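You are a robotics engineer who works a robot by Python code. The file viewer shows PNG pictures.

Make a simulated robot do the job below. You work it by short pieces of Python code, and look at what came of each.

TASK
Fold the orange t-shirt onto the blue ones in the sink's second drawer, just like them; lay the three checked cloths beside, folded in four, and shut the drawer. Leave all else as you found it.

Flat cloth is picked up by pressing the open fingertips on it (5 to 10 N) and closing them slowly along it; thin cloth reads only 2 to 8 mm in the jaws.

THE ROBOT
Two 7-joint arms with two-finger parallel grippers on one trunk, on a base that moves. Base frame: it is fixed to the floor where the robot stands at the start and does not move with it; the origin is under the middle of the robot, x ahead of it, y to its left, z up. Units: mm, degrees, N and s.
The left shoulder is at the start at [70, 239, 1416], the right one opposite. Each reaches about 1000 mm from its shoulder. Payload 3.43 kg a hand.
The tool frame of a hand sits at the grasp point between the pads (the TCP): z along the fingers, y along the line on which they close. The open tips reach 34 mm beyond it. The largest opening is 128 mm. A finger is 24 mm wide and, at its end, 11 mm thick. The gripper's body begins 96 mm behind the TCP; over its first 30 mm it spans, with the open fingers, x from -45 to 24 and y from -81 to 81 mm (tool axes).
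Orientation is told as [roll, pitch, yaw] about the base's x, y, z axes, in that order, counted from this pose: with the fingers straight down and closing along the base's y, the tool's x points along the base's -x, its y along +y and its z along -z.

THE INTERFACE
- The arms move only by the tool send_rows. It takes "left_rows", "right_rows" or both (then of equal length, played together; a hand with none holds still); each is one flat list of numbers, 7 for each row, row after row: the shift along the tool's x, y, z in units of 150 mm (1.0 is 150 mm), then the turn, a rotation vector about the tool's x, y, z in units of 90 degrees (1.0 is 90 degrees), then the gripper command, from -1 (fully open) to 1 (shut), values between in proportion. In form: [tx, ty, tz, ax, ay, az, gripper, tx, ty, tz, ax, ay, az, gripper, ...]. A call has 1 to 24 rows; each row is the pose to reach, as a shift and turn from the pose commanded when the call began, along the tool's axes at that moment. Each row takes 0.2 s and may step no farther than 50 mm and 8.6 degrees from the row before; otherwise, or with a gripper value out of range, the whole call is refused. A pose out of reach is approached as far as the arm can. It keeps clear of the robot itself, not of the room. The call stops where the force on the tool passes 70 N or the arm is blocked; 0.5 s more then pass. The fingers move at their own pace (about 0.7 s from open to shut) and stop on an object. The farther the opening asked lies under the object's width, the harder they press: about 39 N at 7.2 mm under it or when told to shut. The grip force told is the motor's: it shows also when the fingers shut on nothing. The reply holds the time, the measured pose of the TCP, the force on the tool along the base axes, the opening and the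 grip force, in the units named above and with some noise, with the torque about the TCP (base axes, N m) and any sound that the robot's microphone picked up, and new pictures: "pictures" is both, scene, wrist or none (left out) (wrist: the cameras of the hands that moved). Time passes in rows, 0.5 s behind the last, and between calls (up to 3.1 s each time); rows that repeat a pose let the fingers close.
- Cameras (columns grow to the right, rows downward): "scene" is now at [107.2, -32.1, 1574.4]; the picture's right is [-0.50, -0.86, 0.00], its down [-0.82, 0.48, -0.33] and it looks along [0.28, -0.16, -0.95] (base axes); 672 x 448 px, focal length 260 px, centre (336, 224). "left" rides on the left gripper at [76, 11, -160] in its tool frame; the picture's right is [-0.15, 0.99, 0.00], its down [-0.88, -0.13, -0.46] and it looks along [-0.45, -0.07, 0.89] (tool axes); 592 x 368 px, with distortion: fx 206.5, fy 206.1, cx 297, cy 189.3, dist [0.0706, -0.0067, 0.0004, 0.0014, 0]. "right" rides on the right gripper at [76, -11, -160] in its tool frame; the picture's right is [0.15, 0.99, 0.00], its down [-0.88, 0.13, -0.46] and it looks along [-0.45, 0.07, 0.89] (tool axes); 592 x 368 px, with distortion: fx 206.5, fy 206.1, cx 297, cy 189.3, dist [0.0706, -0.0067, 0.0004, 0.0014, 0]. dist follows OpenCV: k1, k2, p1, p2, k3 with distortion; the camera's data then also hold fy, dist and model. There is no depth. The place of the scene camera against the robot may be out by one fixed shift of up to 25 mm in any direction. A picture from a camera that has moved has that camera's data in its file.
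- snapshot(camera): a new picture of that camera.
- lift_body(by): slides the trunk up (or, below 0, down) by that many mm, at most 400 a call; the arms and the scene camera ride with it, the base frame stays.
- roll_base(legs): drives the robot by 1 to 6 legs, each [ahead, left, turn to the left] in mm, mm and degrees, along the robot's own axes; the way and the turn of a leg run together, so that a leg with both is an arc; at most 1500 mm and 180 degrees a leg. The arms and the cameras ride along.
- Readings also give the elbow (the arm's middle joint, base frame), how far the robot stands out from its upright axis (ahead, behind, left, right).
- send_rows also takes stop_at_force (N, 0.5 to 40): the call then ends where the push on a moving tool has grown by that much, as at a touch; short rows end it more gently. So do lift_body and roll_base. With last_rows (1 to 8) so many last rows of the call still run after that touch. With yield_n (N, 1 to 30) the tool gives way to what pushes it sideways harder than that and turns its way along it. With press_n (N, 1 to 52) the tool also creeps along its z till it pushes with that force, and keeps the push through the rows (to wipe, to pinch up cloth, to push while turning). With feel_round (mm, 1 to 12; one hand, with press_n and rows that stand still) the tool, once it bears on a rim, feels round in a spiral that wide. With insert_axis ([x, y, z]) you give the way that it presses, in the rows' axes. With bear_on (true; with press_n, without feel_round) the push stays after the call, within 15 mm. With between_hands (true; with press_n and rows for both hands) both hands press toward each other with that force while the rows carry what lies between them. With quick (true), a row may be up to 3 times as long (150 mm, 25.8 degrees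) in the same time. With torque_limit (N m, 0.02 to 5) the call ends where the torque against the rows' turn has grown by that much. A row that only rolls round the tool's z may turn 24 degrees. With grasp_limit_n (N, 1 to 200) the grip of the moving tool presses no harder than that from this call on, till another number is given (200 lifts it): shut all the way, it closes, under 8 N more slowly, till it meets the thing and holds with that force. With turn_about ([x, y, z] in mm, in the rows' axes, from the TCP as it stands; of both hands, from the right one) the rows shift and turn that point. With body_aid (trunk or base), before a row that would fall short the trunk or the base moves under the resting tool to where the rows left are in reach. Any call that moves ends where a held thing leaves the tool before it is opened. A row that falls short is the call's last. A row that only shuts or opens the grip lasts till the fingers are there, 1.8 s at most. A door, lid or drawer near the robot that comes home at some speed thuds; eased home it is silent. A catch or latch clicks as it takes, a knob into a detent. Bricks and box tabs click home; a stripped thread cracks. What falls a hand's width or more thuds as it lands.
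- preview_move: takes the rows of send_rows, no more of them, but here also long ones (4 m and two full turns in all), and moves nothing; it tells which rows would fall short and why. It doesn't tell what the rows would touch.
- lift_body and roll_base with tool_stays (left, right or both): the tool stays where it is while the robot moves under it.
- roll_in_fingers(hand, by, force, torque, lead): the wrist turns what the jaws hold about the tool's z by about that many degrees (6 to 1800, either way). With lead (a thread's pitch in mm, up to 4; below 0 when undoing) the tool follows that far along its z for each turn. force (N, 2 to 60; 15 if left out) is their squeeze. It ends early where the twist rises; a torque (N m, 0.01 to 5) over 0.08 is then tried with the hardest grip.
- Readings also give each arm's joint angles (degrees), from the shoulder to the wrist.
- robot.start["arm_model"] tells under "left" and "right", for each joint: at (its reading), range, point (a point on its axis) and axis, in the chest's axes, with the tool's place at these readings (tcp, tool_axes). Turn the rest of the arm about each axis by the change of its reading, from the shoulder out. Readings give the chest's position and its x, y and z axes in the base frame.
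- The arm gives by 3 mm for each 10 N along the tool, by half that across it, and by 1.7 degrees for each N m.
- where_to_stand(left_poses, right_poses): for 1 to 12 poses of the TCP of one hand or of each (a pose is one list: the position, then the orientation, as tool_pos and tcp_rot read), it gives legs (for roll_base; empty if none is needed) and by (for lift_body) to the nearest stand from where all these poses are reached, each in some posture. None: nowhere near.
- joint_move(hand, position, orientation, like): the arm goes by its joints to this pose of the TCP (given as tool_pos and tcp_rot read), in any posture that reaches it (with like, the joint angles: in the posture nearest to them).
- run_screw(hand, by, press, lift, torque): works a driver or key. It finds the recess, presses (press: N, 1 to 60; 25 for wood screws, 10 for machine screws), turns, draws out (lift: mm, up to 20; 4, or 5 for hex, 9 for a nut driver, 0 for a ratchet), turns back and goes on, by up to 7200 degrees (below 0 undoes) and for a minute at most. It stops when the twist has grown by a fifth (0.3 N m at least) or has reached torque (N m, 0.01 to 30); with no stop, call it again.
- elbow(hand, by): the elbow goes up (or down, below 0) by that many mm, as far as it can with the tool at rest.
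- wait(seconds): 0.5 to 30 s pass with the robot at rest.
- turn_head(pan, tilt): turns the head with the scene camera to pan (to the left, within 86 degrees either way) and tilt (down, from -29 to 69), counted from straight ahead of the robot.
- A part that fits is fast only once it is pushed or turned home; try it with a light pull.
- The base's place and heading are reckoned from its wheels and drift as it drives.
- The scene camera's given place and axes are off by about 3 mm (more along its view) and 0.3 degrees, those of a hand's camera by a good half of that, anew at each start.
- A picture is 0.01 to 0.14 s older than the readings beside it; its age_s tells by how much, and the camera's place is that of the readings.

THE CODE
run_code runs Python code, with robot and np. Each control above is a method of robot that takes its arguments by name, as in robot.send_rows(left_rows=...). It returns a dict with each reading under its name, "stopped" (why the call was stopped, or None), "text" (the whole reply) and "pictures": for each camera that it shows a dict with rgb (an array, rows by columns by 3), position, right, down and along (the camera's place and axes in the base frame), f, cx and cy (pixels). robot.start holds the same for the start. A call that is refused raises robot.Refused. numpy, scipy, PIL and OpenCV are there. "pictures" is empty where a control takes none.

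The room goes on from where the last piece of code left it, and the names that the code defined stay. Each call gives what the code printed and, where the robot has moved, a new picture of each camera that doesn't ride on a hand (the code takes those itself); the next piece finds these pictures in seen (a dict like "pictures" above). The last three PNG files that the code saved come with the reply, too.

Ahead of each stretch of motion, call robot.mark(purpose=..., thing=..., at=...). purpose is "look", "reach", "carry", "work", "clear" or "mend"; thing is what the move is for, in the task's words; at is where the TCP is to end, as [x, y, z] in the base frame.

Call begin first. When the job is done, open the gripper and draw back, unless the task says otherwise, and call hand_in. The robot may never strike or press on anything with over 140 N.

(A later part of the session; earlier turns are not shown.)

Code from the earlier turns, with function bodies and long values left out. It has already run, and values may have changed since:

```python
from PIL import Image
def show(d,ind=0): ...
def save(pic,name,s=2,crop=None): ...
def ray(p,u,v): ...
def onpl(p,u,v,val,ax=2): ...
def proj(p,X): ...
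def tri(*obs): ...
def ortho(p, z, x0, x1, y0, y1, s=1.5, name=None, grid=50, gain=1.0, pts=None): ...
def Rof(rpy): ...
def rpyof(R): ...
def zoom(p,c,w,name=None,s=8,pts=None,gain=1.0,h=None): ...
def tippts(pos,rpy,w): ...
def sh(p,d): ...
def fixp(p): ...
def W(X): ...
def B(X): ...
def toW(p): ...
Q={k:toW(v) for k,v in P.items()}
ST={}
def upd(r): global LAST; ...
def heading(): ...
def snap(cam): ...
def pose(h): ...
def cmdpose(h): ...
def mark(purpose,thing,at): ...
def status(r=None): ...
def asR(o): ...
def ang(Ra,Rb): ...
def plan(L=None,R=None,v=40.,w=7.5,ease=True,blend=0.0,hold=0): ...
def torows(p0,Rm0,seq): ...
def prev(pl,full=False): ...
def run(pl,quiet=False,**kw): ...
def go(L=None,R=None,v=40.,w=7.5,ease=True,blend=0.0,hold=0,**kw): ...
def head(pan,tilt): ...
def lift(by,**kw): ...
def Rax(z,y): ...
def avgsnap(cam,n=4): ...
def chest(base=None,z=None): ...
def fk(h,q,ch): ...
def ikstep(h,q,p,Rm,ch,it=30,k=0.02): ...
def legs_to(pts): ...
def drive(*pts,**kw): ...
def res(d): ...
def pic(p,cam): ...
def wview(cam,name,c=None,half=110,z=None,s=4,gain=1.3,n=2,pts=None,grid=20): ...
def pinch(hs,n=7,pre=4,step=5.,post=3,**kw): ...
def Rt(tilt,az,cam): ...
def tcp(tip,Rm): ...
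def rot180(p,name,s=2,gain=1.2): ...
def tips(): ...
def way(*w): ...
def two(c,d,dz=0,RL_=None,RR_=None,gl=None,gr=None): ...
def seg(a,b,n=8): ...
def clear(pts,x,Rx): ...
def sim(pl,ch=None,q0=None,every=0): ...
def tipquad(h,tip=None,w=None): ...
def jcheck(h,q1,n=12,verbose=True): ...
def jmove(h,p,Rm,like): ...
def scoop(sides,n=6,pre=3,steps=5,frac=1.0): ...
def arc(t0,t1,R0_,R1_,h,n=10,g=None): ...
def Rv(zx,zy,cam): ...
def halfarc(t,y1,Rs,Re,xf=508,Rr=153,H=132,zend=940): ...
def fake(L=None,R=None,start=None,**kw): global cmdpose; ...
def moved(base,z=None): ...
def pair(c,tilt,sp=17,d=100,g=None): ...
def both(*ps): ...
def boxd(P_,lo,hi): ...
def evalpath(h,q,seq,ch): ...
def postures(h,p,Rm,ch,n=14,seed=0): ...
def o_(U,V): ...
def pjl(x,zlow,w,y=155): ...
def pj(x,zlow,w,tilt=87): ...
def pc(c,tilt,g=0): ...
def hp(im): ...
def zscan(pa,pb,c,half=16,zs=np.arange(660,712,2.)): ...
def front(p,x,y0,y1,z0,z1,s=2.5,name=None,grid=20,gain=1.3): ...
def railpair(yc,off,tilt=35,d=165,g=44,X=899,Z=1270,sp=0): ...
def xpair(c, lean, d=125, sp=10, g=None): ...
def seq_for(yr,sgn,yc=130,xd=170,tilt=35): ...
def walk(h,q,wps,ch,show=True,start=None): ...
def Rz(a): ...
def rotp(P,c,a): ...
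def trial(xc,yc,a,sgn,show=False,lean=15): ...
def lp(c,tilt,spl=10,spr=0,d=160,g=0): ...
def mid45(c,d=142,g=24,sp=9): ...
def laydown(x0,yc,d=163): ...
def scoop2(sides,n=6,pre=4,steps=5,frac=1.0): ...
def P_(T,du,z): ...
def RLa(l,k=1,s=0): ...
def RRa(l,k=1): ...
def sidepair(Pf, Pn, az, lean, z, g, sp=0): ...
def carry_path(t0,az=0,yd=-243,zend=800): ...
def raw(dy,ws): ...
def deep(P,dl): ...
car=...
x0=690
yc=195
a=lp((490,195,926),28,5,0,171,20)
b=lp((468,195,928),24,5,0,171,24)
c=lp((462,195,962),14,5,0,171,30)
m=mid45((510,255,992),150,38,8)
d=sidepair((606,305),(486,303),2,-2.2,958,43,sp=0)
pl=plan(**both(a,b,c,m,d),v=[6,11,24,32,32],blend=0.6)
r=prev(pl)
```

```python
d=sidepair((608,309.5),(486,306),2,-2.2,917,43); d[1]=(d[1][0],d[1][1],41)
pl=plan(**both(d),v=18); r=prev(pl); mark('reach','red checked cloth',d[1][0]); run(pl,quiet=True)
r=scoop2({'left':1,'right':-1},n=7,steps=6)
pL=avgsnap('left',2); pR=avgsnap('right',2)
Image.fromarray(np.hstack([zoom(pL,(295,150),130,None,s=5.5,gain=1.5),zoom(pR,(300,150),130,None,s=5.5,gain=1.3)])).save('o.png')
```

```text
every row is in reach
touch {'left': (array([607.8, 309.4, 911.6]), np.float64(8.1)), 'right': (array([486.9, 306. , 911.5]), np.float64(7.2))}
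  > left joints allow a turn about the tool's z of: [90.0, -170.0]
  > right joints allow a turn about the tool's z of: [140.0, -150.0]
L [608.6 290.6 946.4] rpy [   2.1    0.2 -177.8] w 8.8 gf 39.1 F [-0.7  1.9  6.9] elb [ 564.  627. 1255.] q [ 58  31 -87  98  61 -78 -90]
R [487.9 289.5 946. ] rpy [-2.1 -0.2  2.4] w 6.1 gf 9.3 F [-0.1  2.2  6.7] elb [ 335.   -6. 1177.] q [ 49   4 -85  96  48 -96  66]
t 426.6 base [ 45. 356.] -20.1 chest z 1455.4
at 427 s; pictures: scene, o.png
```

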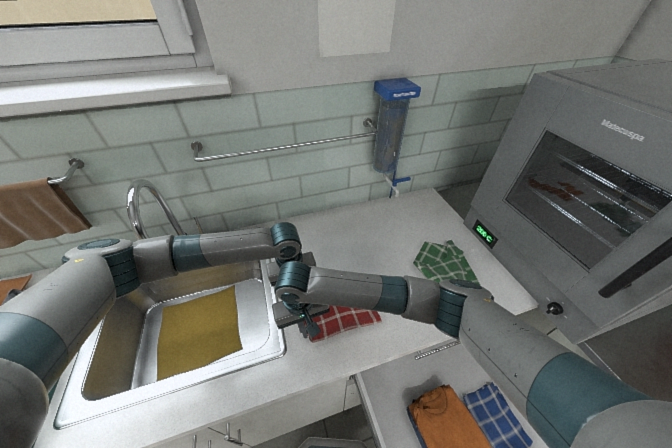

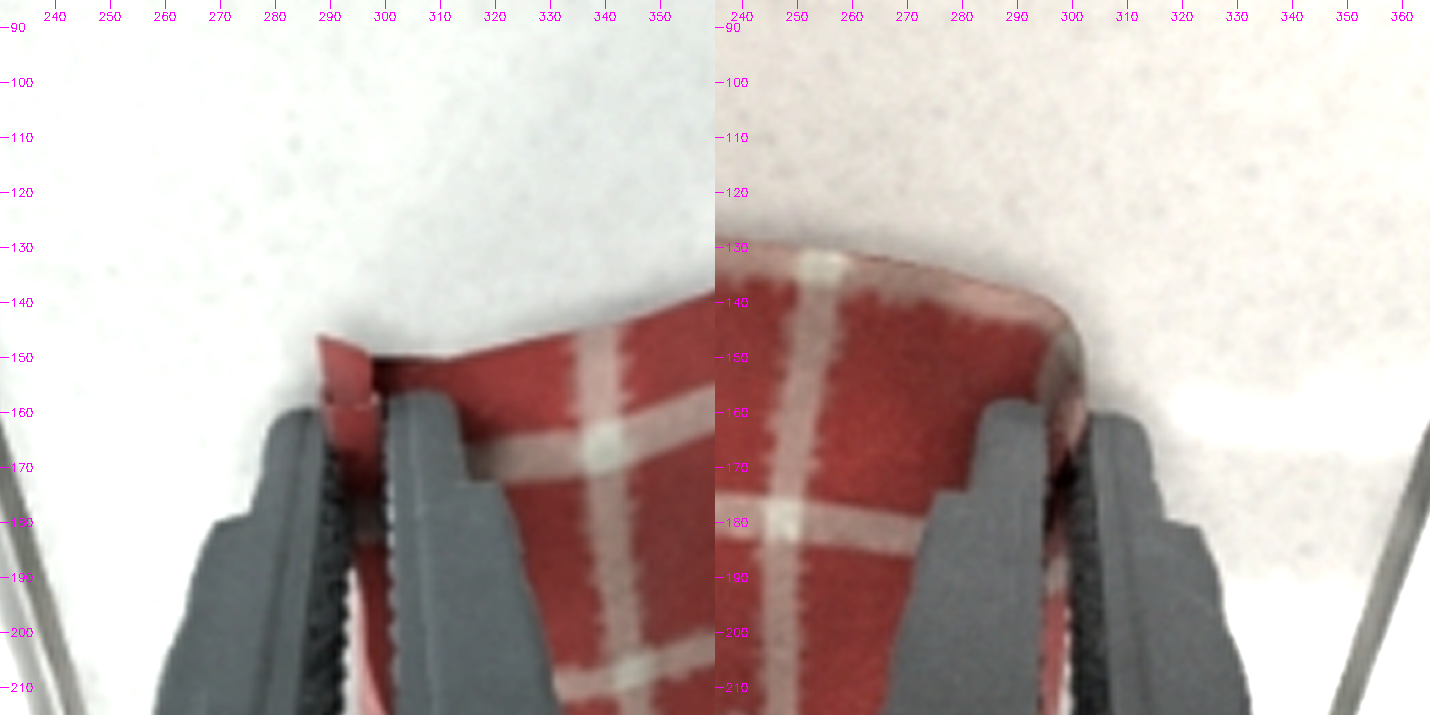

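```python
def fold2(Pf,Pn,az,name,h=68,lean=12):
    tl,tr=tips(); e=sidepair(Pf,Pn,az,lean,925,0,sp=4)
    Lw=[(p,Rm,0) for p,Rm in arc(tl,e[0][0]+34*e[0][1][:,2],pose('left')[1],e[0][1],h)]
    Rw_=[(p,Rm,0) for p,Rm in arc(tr,e[1][0]+34*e[1][1][:,2],pose('right')[1],e[1][1],h)]
    pl=plan(L=Lw,R=Rw_,v=24); sim(pl); r=prev(pl)
    if 'every row is in reach' in r['text']:
        mark('work',name,Rw_[-1][0]); run(pl); return True
if fold2((607,113),(487,112),0,'red checked cloth'):
    pL=avgsnap('left',2); pR=avgsnap('right',2); pS=avgsnap('scene',3)
    Image.fromarray(np.hstack([ortho(p,916,430,670,30,240,s=2.4,grid=20,gain=1.4) for p in(pS,pL,pR)])).save('o.png')
```

```text
l 11 [609. 106. 958.] err 0 0 elb [ 534.  372. 1275.] sw 714 [  65   -4  -89   53   70  -90 -101]
  max err 0 clear {'tap': 80, 'counter': 110}
r 11 [485. 105. 958.] err 0 0 elb [ 221. -175. 1198.] sw 517 [ 46  32 -72 106  58 -80  48]
  max err 0 clear {'counter': 110}
  arm-arm axis dist 122
every row is in reach
  > left joints allow a turn about the tool's z of: [70.0, -290.0]
  > right joints allow a turn about the tool's z of: [160.0, -250.0]
L [608.4 104.5 957.7] rpy [ -12.    -3.9 -179.3] w 8.5 gf 38.6 F [ 0.1  0.  -0.9] elb [ 535.  375. 1273.] q [  64   -3  -88   56   69  -90 -100]
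R [483.7 102.6 957.5] rpy [11.9 -3.7 -1.1] w 5.1 gf 4.5 F [-0.   1.   0.5] elb [ 220. -178. 1197.] q [ 46  32 -73 107  57 -81  49]
t 430.3 base [ 45. 356.] -20.1 chest z 1455.5
at 430 s; pictures: scene, o.png
```

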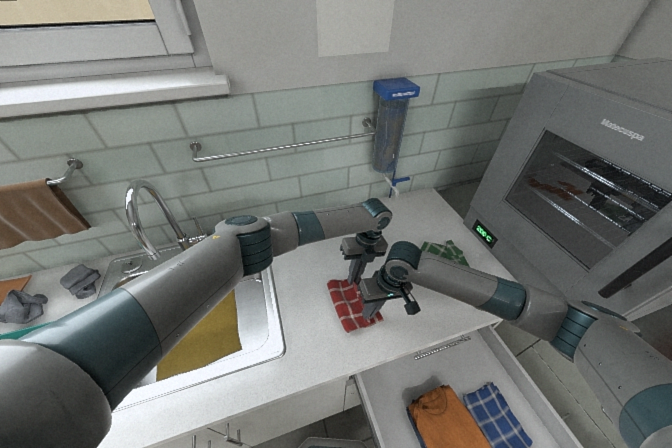

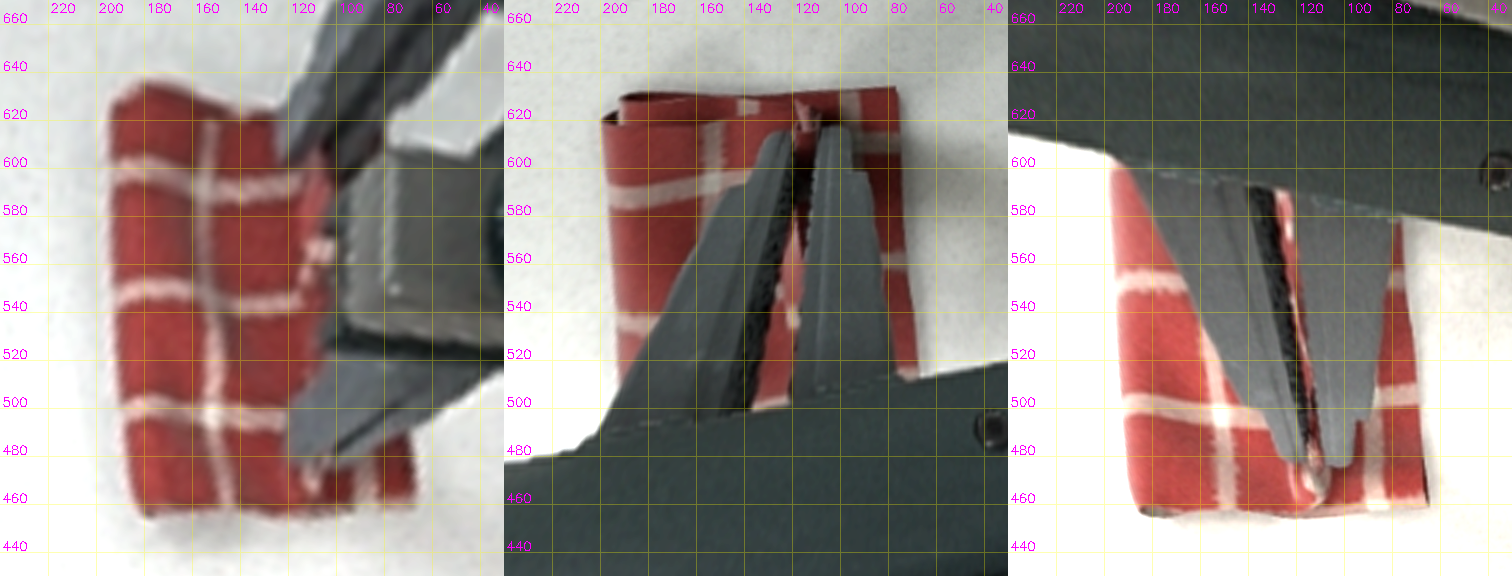

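```python
a=sidepair((607,99),(487,95),0,10,925,28,sp=4); b=sidepair((607,80),(487,74),0,4,930,28,sp=4); c=sidepair((607,76),(487,70),0,0,964,30,sp=4)
RP=Rv(4.6,0,270)
d=way(((620,190,1020),Rv(6,-6,35),36),((478,88,988),Rv(4,0,222),38))
e=way(((600,330,1060),Rv(12,-10,85),40),((473,130,962),RP,44))
pl=plan(**both(a,b,c,d,e),v=[6,12,22,36,40],blend=0.6); sim(pl); r=prev(pl)
if 'every row is in reach' in r['text']:
    mark('clear','red checked cloth',e[1][0]); run(pl)
    pR=avgsnap('right',3); pS=avgsnap('scene',4); pL=avgsnap('left',2)
    Image.fromarray(np.hstack([ortho(p,918,420,670,30,240,s=2.4,grid=20,gain=1.35,pts=tipquad('right')) for p in(pS,pL,pR)])).save('o.png'); save(pR,'r',2.5,crop=(100,20,450,260))
```

```text
l 18 [ 593.  336. 1093.] err 0 0 elb [ 544.  709. 1261.] sw 417 [ 53  42 -67 125  53 -93  -2]
  max err 0 clear {'tap': 80, 'counter': 110}
r 18 [470. 130. 996.] err 0 0 elb [ 302. -171. 1271.] sw 479 [ 63  27 -93 114  57 -84 -21]
  max err 0 clear {'ovenhandle': 103, 'counter': 110}
  arm-arm axis dist 140
every row is in reach
  > left joints allow a turn about the tool's z of: [210.0, -190.0]
  > right joints allow a turn about the tool's z of: [220.0, -180.0]
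L [ 593.9  336.9 1092.8] rpy [ 12.5  -8.9 -95.8] w 40.5 gf 0.1 F [-0.3 -0.3  0.8] elb [ 542.  711. 1262.] q [ 53  42 -66 126  54 -94  -1]
R [470.2 130.2 995.8] rpy [-4.5 -0.1 90. ] w 43.2 gf 0.2 F [0.3 0.2 0.1] elb [ 300. -171. 1273.] q [ 63  27 -94 114  57 -84 -21]
t 435.6 base [ 45. 356.] -20.1 chest z 1454.8
at 436 s; pictures: scene, o.png, r.png
```

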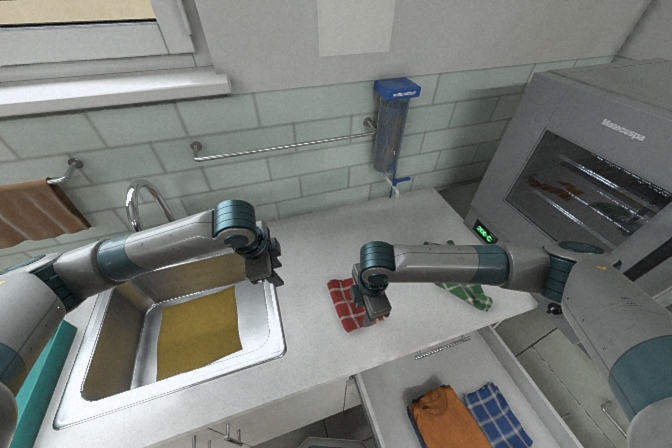

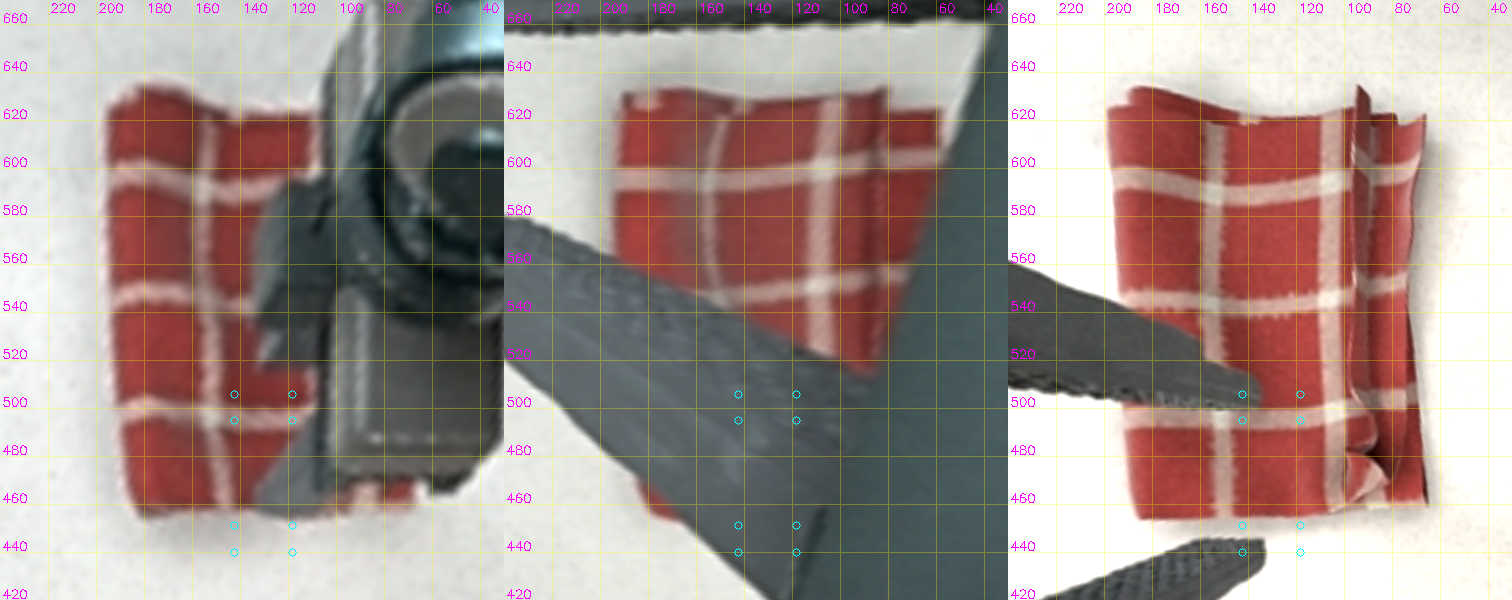

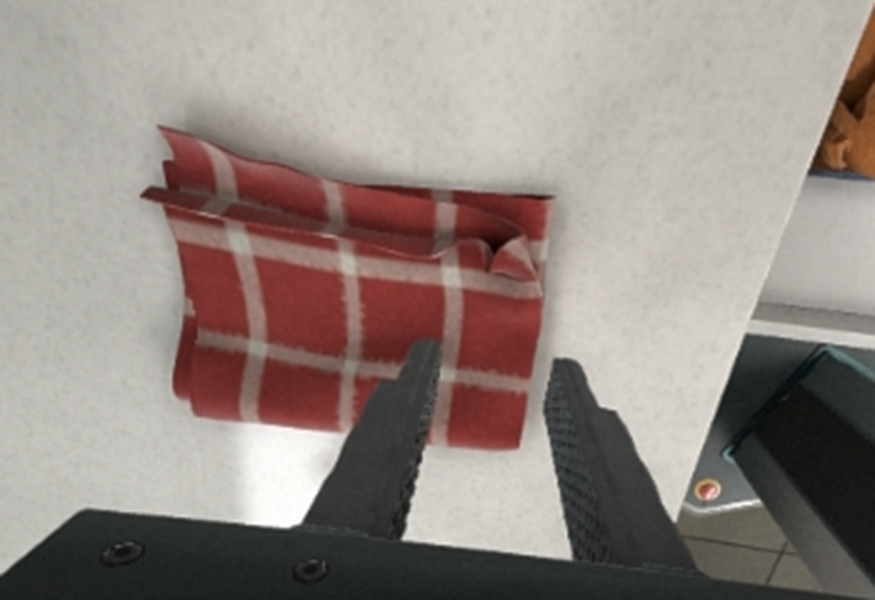

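```python
R0_=Rv(0,0,270)
st_=way(((536,121,940),R0_,108),((536,118,926),R0_,108),((536,87,923),R0_,108),((536,85,917),R0_,108))
pl=plan(R=st_,v=[30,14,12,6],blend=0.4); r=prev(pl); mark('work','red checked cloth',st_[-1][0]); run(pl,quiet=True)
r=run({'right':[cmdpose('right')+(108,)]*3},press_n=8)
nx=way(((536,85,945),R0_,104),((473,130,950),RP,44))
mark('reach','red checked cloth',nx[-1][0]); go(R=nx,v=28,blend=0.7,quiet=True)
pR=avgsnap('right',3); pL=avgsnap('left',2)
Image.fromarray(np.hstack([ortho(p,918,420,670,30,240,s=2.6,grid=20,gain=1.35,pts=tipquad('right')) for p in(pL,pR)])).save('o.png'); save(pR,'r',2.5,crop=(100,20,450,260))
```

```text
every row is in reach
  > right joints allow a turn about the tool's z of: [260.0, -140.0]
L [ 593.4  337.1 1093.1] rpy [ 12.6  -8.9 -95.8] w 40.5 gf 0.1 F [ 0.3 -0.3  0.8] elb [ 542.  711. 1262.] q [ 53  42 -66 126  54 -94  -1]
R [536.4  85.2 949.1] rpy [-0.1 -0.3 90. ] w 108.5 gf 0.1 F [-0.6  0.6  7.2] elb [ 310. -157. 1268.] q [ 62  25 -92  94  64 -78 -37]
t 438.7 base [ 45. 356.] -20.1 chest z 1454.9
at 440 s; pictures: scene, o.png, r.png
```

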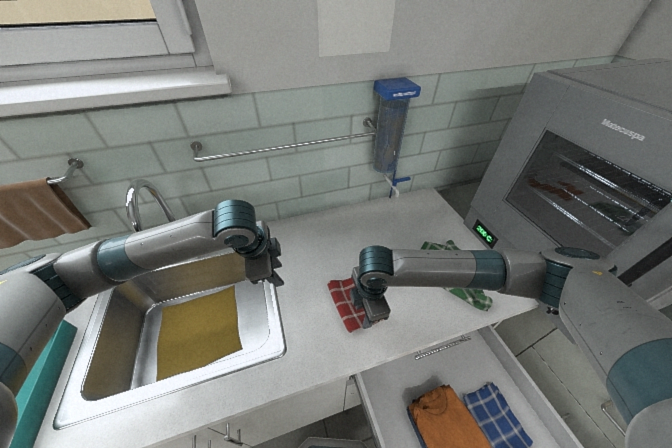

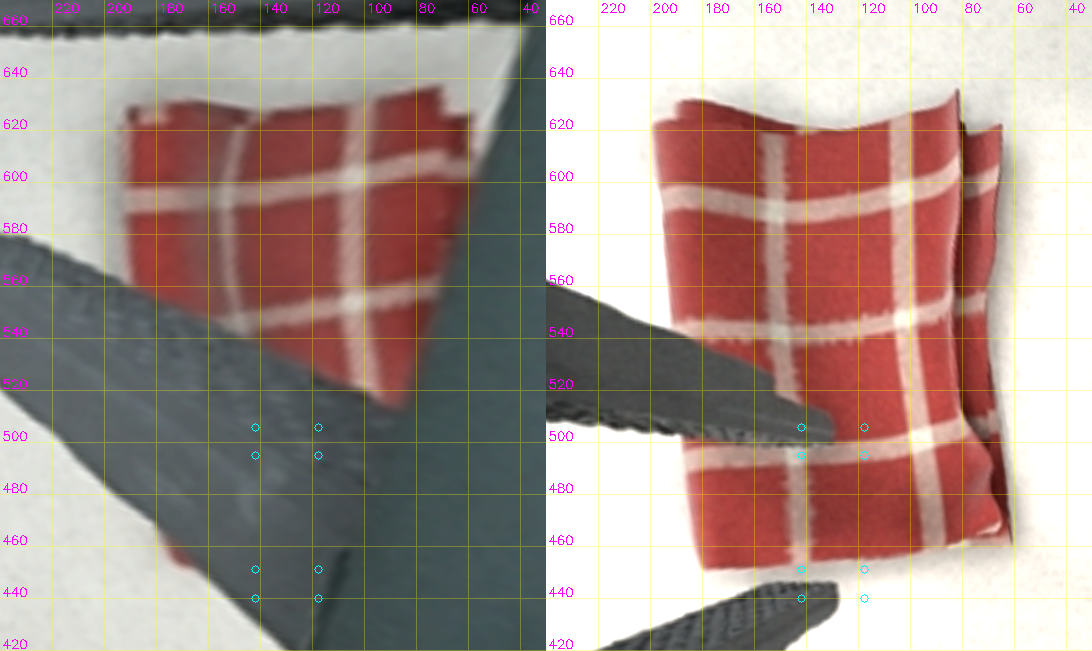

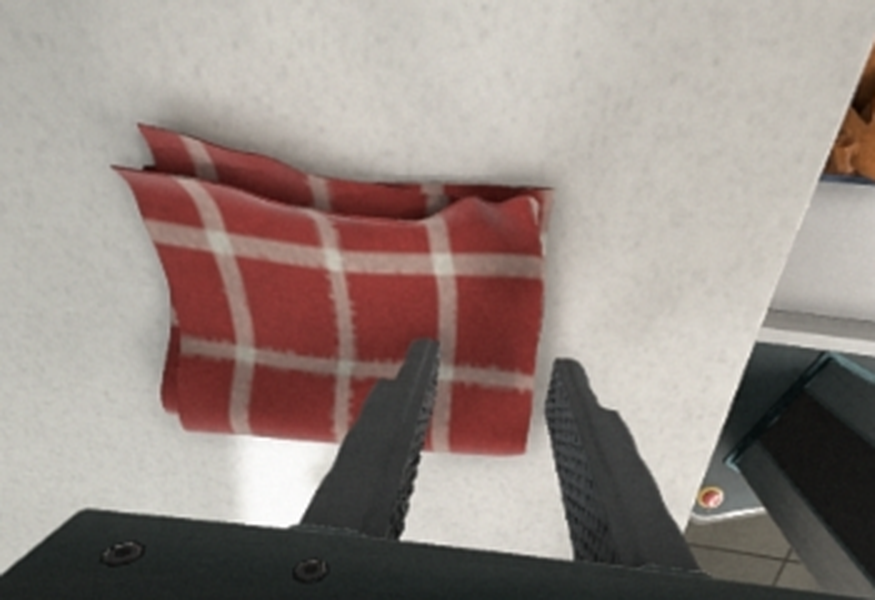

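```python
RP=Rz(4)@Rv(4.6,0,270)
go(R=way(((470,122,919),RP,44)),v=18,quiet=True)
r=scoop2({'right':-1},n=7,steps=6)
pR2=avgsnap('right',2)
if ST['right_grip_width']>2.5:
    car=carry_path(tips()[1],4,yd=-236,zend=805)
    mark('carry','red checked cloth',car[-1][0]); go(R=car[:2],v=32,blend=1.0)
pR=avgsnap('right',3); pS=avgsnap('scene',4); pL=avgsnap('left',3)
Image.fromarray(np.hstack([zoom(pR2,(270,150),150,None,s=3.4,gain=1.3),zoom(pR,(300,150),150,None,s=3.4,gain=1.3),zoom(pS,proj(pS,tips()[1]-[0,0,70]),85,None,s=6,gain=1.4)])).save('o.png'); save(pL,'l',1.5)
```

```text
touch {'right': (array([469.7, 122.5, 912.7]), np.float64(7.2))}
  > right joints allow a turn about the tool's z of: [260.0, -170.0]
L [ 593.6  336.8 1092.9] rpy [ 12.6  -8.9 -95.8] w 40.5 gf 0.1 F [-0.3 -0.6  0.4] elb [ 542.  711. 1262.] q [ 53  42 -66 126  54 -94  -1]
R [488.2 124.  946.9] rpy [-4.5 -0.2 94.2] w 9.5 gf 38.7 F [-1.8  0.3  5.7] elb [ 296. -161. 1252.] q [ 60  26 -95 106  54 -79 -30]
t 444.3 base [ 45. 356.] -20.1 chest z 1454.8
  > right joints allow a turn about the tool's z of: [210.0, -160.0]
L [ 593.8  336.8 1092.8] rpy [ 12.5  -8.9 -95.8] w 40.5 gf 0.0 F [-0.3 -0.2  0.5] elb [ 542.  711. 1262.] q [ 53  42 -66 126  54 -94  -1]
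R [ 511.8  111.9 1094.5] rpy [-8.  0. 90.] w 9.2 gf 38.5 F [ 0.1  0.5 -0.2] elb [ 315. -185. 1325.] q [ 70  28 -86 117  64 -90 -23]
t 446.3 base [ 45. 356.] -20.1 chest z 1454.7
at 448 s; pictures: scene, o.png, l.png
```

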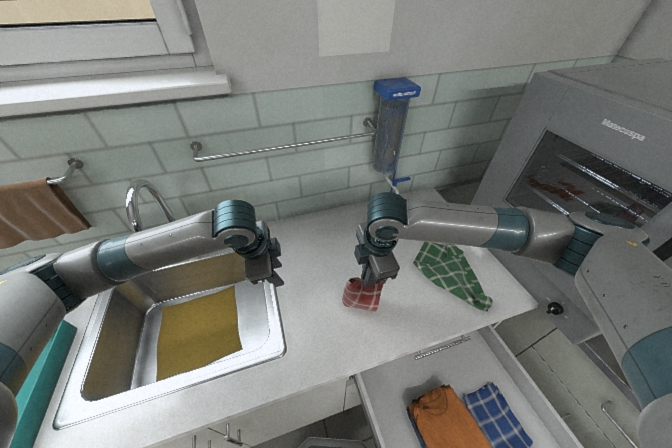

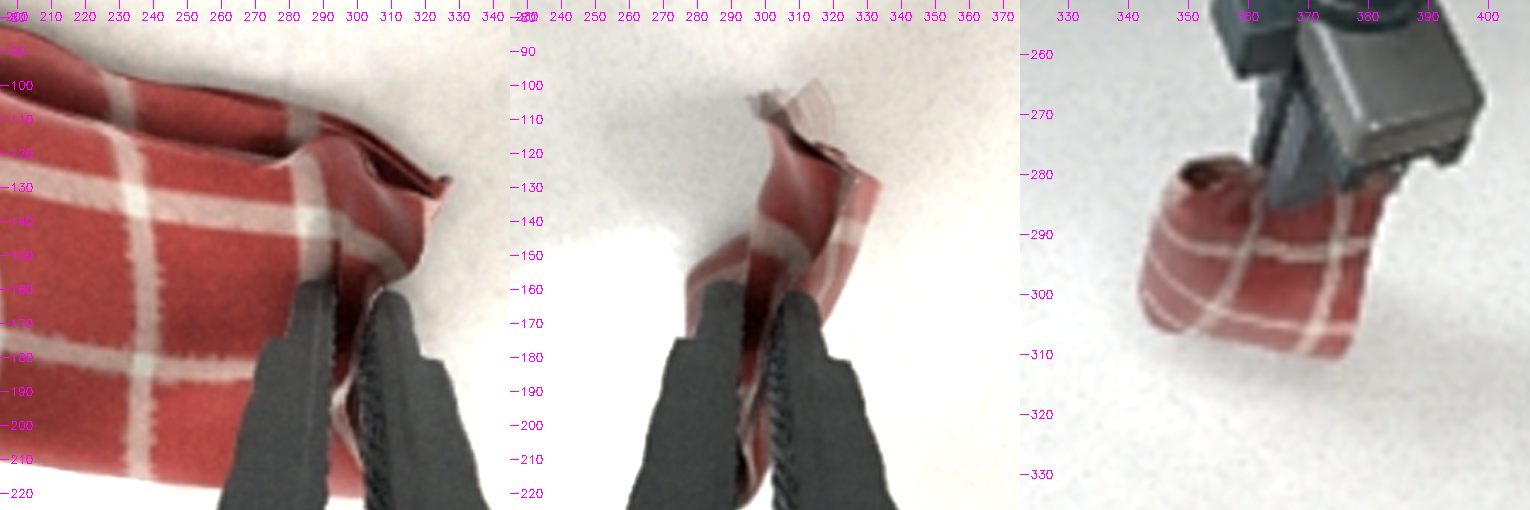

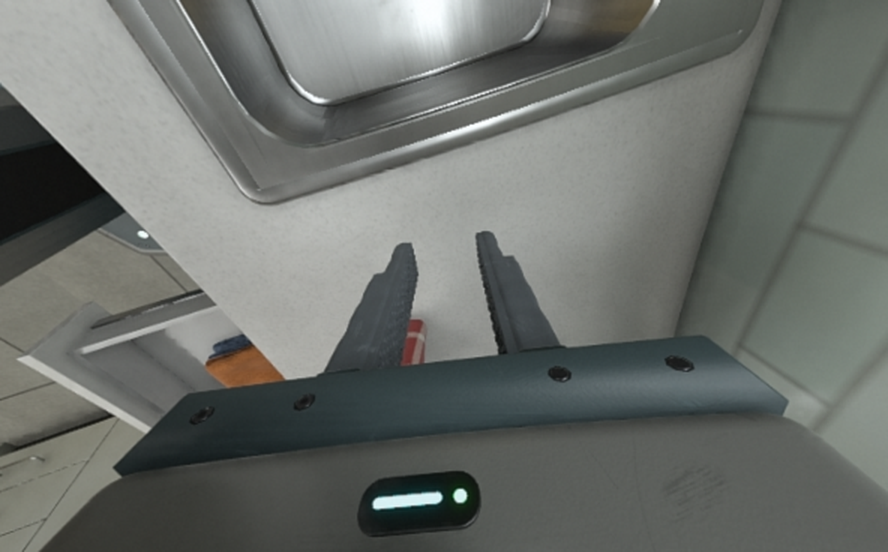

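```python
pl=plan(R=car[2:],v=38,blend=1.2); r=prev(pl)
if 'every row is in reach' in r['text']:
    run(pl)
    pR=avgsnap('right',3); pS=avgsnap('scene',6); t=tips()[1]
    zoom(pS,proj(pS,t-[0,0,90]),100,'s',s=8,gain=1.6,pts=[t,t+[0,60,-135],t+[0,-60,-135]])
    ortho(pR,650,40,340,-360,-120,s=2.8,grid=20,gain=1.3,name='o')
```

```text
every row is in reach
  > right joints allow a turn about the tool's z of: [360.0, -160.0]
L [ 593.3  335.3 1093. ] rpy [ 12.6  -8.8 -95.8] w 40.5 gf 0.0 F [0.4 0.3 1.1] elb [ 542.  711. 1262.] q [ 53  42 -66 126  54 -93  -2]
R [ 246.6 -236.   837.4] rpy [-15.1   0.   89.8] w 8.2 gf 34.0 F [0.5 0.4 0.1] elb [ -17. -303. 1331.] q [ 40  73 -98 102  40 -29 -52]
t 453.3 base [ 45. 356.] -20.1 chest z 1455.1
at 453 s; pictures: scene, s.png, o.png
```

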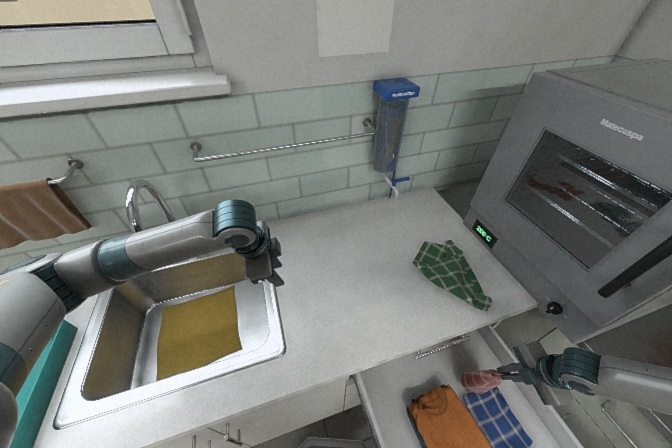

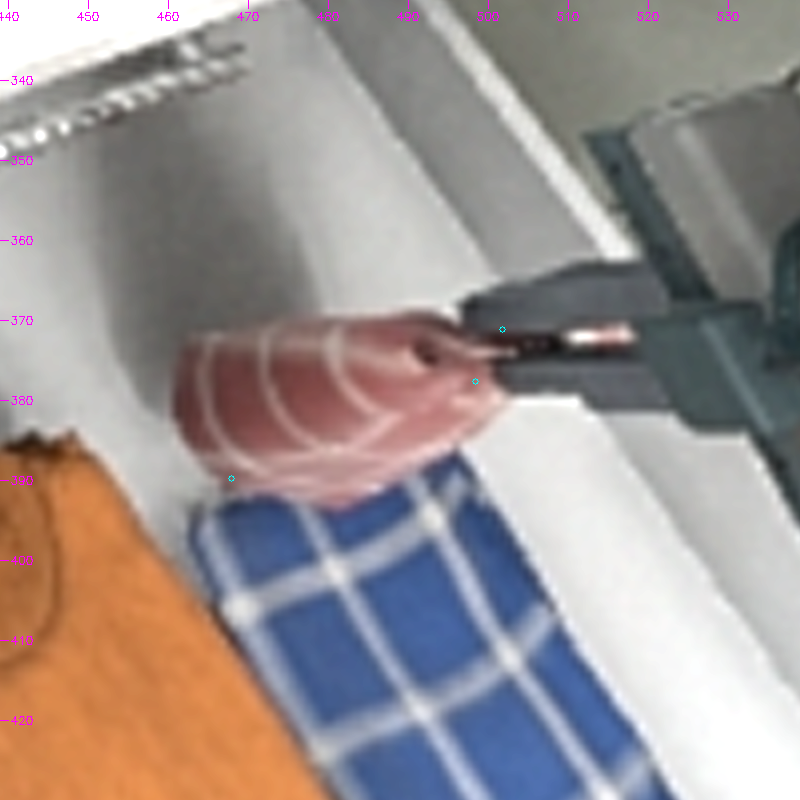

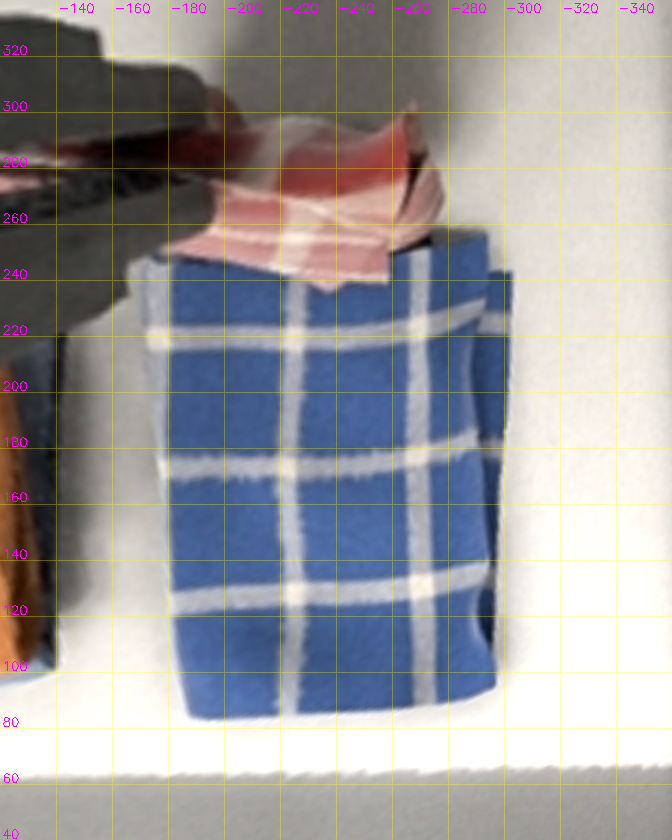

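```python
lay=way(((240,-241,770),Rv(17,0,270),0),((190,-239,715),Rv(22,0,270),0),((143,-236,670),Rv(26,0,270),0),((114,-235,654),Rv(27,0,270),0))
pl=plan(R=lay,v=22,blend=1.2); r=prev(pl)
if 'every row is in reach' in r['text']:
    mark('carry','red checked cloth',lay[-1][0]); run(pl)
    pR=avgsnap('right',3); pS=avgsnap('scene',6)
    Image.fromarray(np.hstack([ortho(p,645,30,320,-350,-110,s=2.6,grid=20,gain=1.3) for p in(pS,pR)])).save('o.png'); save(pR,'r',3,crop=(150,40,420,240))
```

```text
every row is in reach
  > right joints allow a turn about the tool's z of: [290.0, -210.0]
L [ 593.3  335.3 1093. ] rpy [ 12.6  -8.8 -95.8] w 40.5 gf 0.0 F [ 0.3 -0.1  1.4] elb [ 543.  710. 1262.] q [ 53  42 -66 125  54 -93  -2]
R [  98.8 -234.9  684.7] rpy [-27.1   0.1  90.2] w 4.8 gf 39.4 F [1.8 0.8 1. ] elb [-141. -201. 1206.] q [-17  57 -46  73 -10   2 -31]
t 456.1 base [ 45. 356.] -20.1 chest z 1455.1
at 456 s; pictures: scene, o.png, r.png
```

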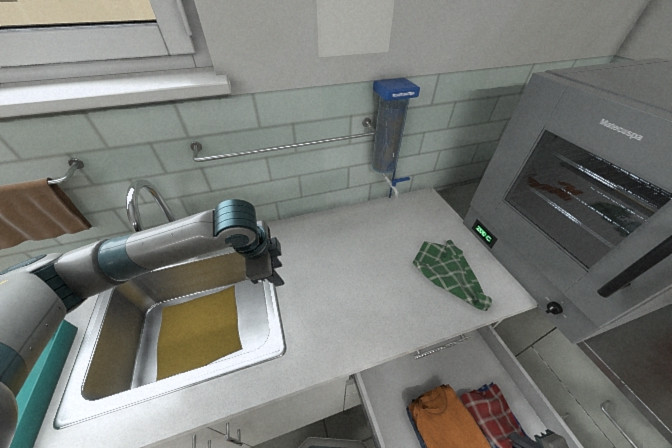

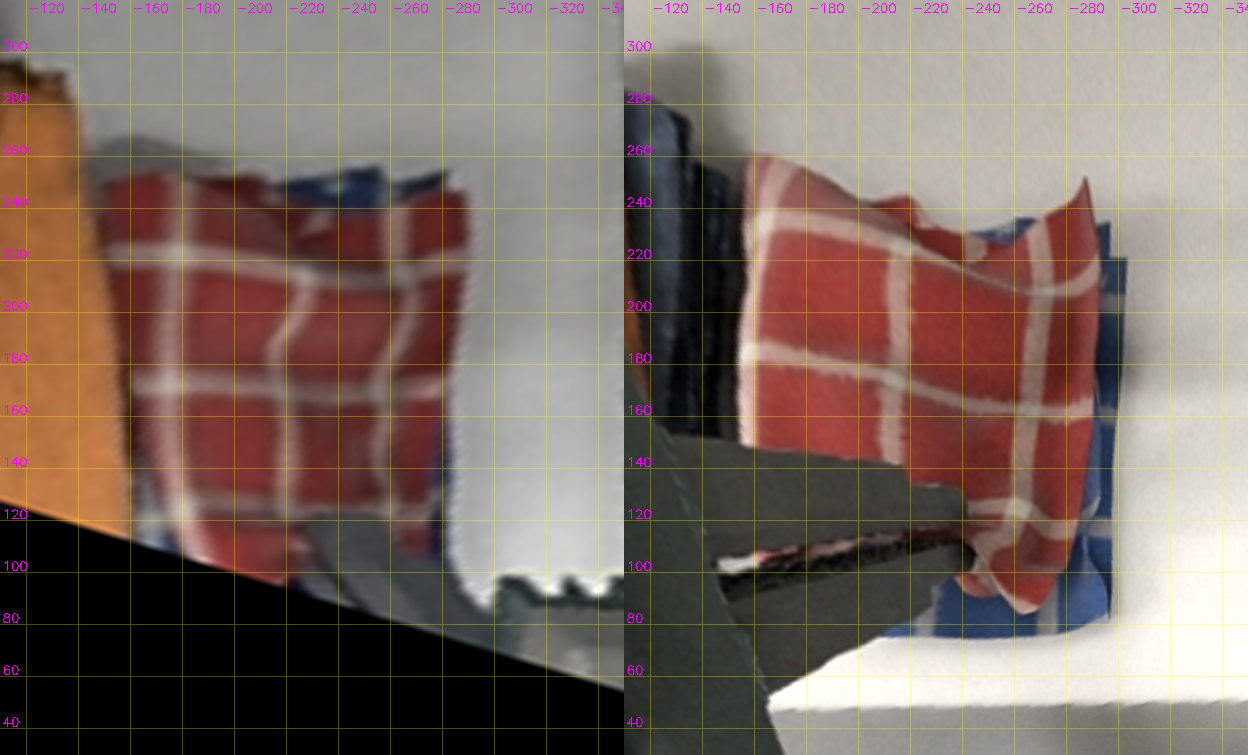

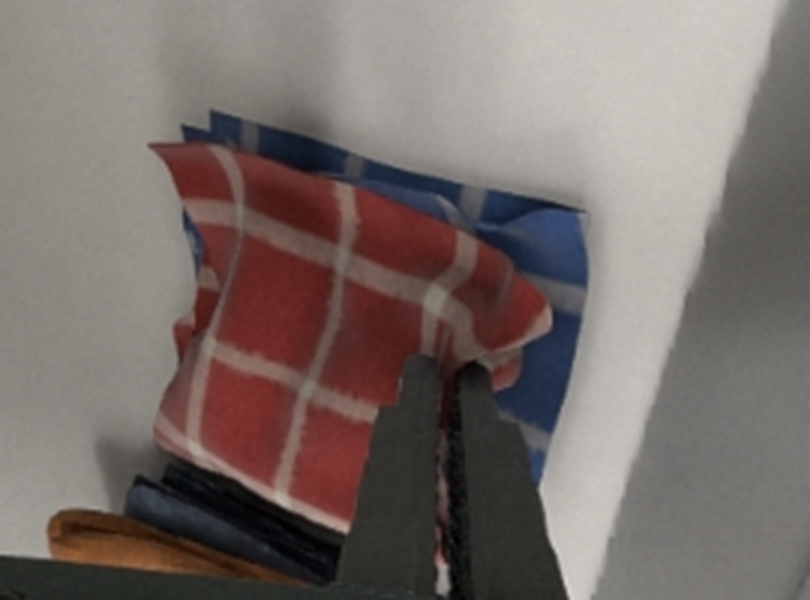

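```python
rel=way(((106,-236,649),Rv(26,0,270),0),((101,-236,648),Rv(23,0,270),14),((88,-236,651),Rv(15,0,270),34),((82,-235,690),Rv(12,0,270),40),((135,-232,780),Rv(10,0,270),44))
pl=plan(R=rel,v=[8,5,8,24,36],blend=0.5); r=prev(pl); mark('clear','red checked cloth',rel[-1][0]); run(pl)
pR1=pR; pR=avgsnap('right',4); pS=avgsnap('scene',6); Q['Rred']=pR
Image.fromarray(np.hstack([ortho(p,648,30,320,-350,-110,s=2.6,grid=20,gain=1.3) for p in(pS,pR)])).save('o.png'); save(pR,'r',4,crop=(190,50,400,220))
```

```text
every row is in reach
  > right joints allow a turn about the tool's z of: [360.0, -160.0]
L [ 593.1  335.1 1093.1] rpy [ 12.6  -8.8 -95.8] w 40.5 gf 0.1 F [-0.6 -0.8  0.7] elb [ 543.  710. 1262.] q [ 53  42 -66 126  54 -93  -2]
R [ 128.5 -232.7  813.2] rpy [-10.   -0.1  89.8] w 41.8 gf 0.0 F [-0.2  0.5 -0.4] elb [ -57. -300. 1346.] q [  32   77 -101  103   29  -24  -43]
t 458.7 base [ 45. 356.] -20.1 chest z 1455.1
at 459 s; pictures: scene, o.png, r.png
```

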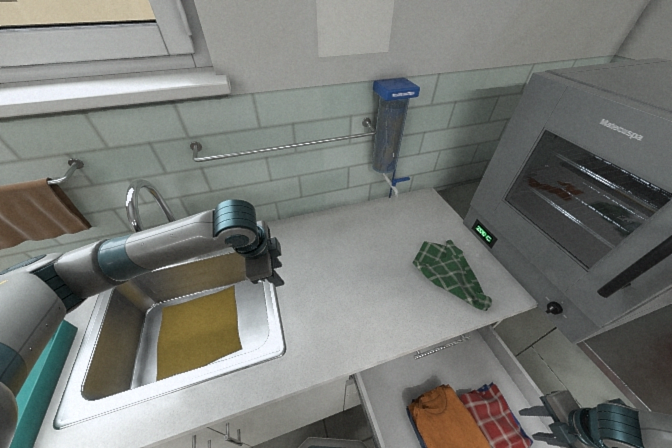

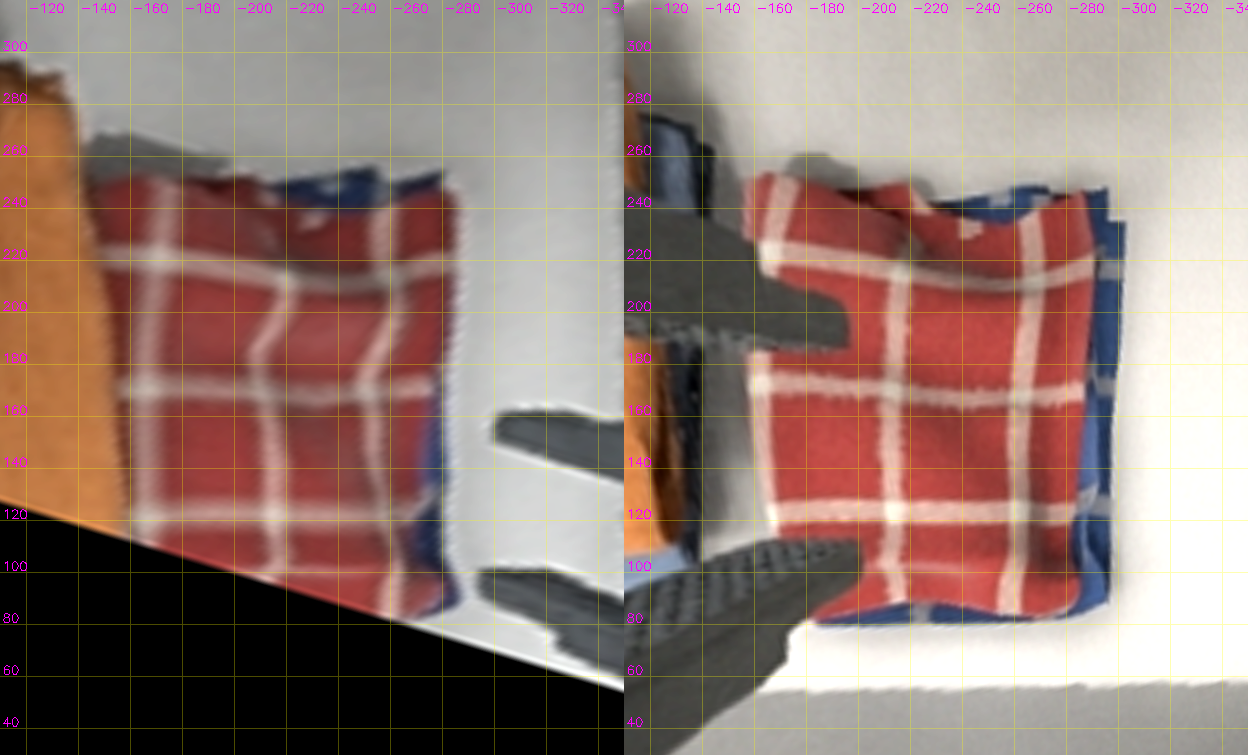

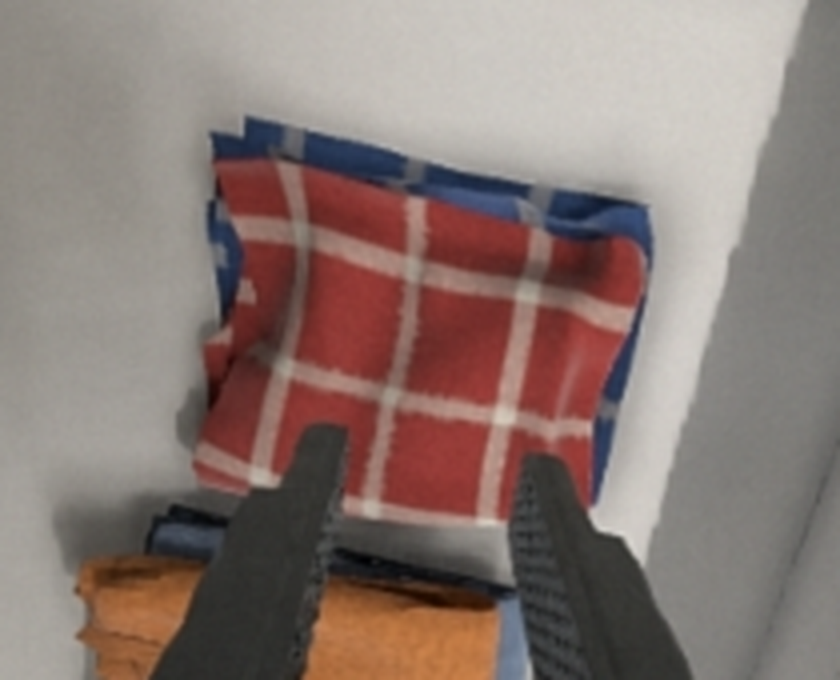

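```python
pS=avgsnap('scene',12); Q['S459']=pS
a=ortho(pS,918,370,730,-350,-80,s=2.7,grid=0,gain=1.6); b=ortho(Q['r5'],918,370,730,-350,-80,s=2.7,grid=0,gain=1.4)
Image.fromarray(np.hstack([ortho(pS,918,370,730,-350,-80,s=2.7,grid=50,gain=1.6),b])).save('o.png'); save(Q['r5'],'r',2)
for k in Q:
    p=Q[k]
    if p['rgb'].shape[0]==368:
        uv=proj(p,np.array([[560,-220,915.],[680,-220,915],[420,-240,915]]))
        if ((uv[:,0]>0)&(uv[:,0]<592)&(uv[:,1]>0)&(uv[:,1]<235)).sum()>=2: print(k,np.round(p['position']),uv.round().tolist())
```

```text
re [-224. -193.  770.] [[5.0, 2.0], [23.0, 8.0], [-35.0, -29.0]]
rg [ 269.  -68. 1182.] [[226.0, 208.0], [239.0, 244.0], [187.0, 143.0]]
r5 [ 287. -208. 1081.] [[331.0, 233.0], [337.0, 267.0], [300.0, 163.0]]
l9 [ 542.  595. 1119.] [[227.0, 208.0], [259.0, 208.0], [186.0, 211.0]]
l10 [ 538.  529. 1082.] [[262.0, 74.0], [299.0, 70.0], [218.0, 81.0]]
l11 [ 539.  356. 1052.] [[294.0, 75.0], [343.0, 66.0], [241.0, 86.0]]
l12 [ 547.  425. 1389.] [[228.0, 142.0], [259.0, 130.0], [190.0, 159.0]]
l13 [ 539.  380. 1059.] [[294.0, 75.0], [341.0, 67.0], [243.0, 85.0]]
l14 [ 545.  430. 1394.] [[227.0, 142.0], [258.0, 130.0], [189.0, 159.0]]
l15 [ 542.  463. 1035.] [[297.0, 91.0], [337.0, 85.0], [253.0, 100.0]]
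l16 [ 542.  463. 1035.] [[297.0, 91.0], [337.0, 85.0], [253.0, 100.0]]
l17 [ 280.  210. 1038.] [[13.0, 70.0], [106.0, 86.0], [-10000.0, -10000.0]]
l20 [ 581.  393. 1387.] [[137.0, 190.0], [181.0, 172.0], [76.0, 219.0]]
l23 [ 550.  -11. 1124.] [[42.0, 76.0], [146.0, 185.0], [-10000.0, -10000.0]]
r23 [ 316. -156. 1128.] [[167.0, 191.0], [154.0, 239.0], [167.0, 83.0]]
r24 [ 312. -148. 1087.] [[144.0, 211.0], [134.0, 260.0], [132.0, 93.0]]
l25 [ 557.  144. 1081.] [[58.0, 69.0], [134.0, 159.0], [-10000.0, -10000.0]]
r25 [ 285.  190. 1069.] [[124.0, 199.0], [163.0, 231.0], [32.0, 132.0]]
l32 [ 253.  301. 1132.] [[390.0, 234.0], [427.0, 220.0], [344.0, 256.0]]
l33 [   2.  124. 1132.] [[452.0, 199.0], [484.0, 192.0], [406.0, 214.0]]
l34 [127. 288. 966.] [[320.0, 207.0], [322.0, 182.0], [318.0, 250.0]]
l35 [188. 284. 956.] [[310.0, 226.0], [309.0, 197.0], [312.0, 276.0]]
l36 [187. 280. 956.] [[308.0, 227.0], [307.0, 198.0], [311.0, 277.0]]
l37 [ 313.  280. 1274.] [[324.0, 209.0], [352.0, 192.0], [287.0, 236.0]]
at 459 s; pictures: o.png, r.png
```

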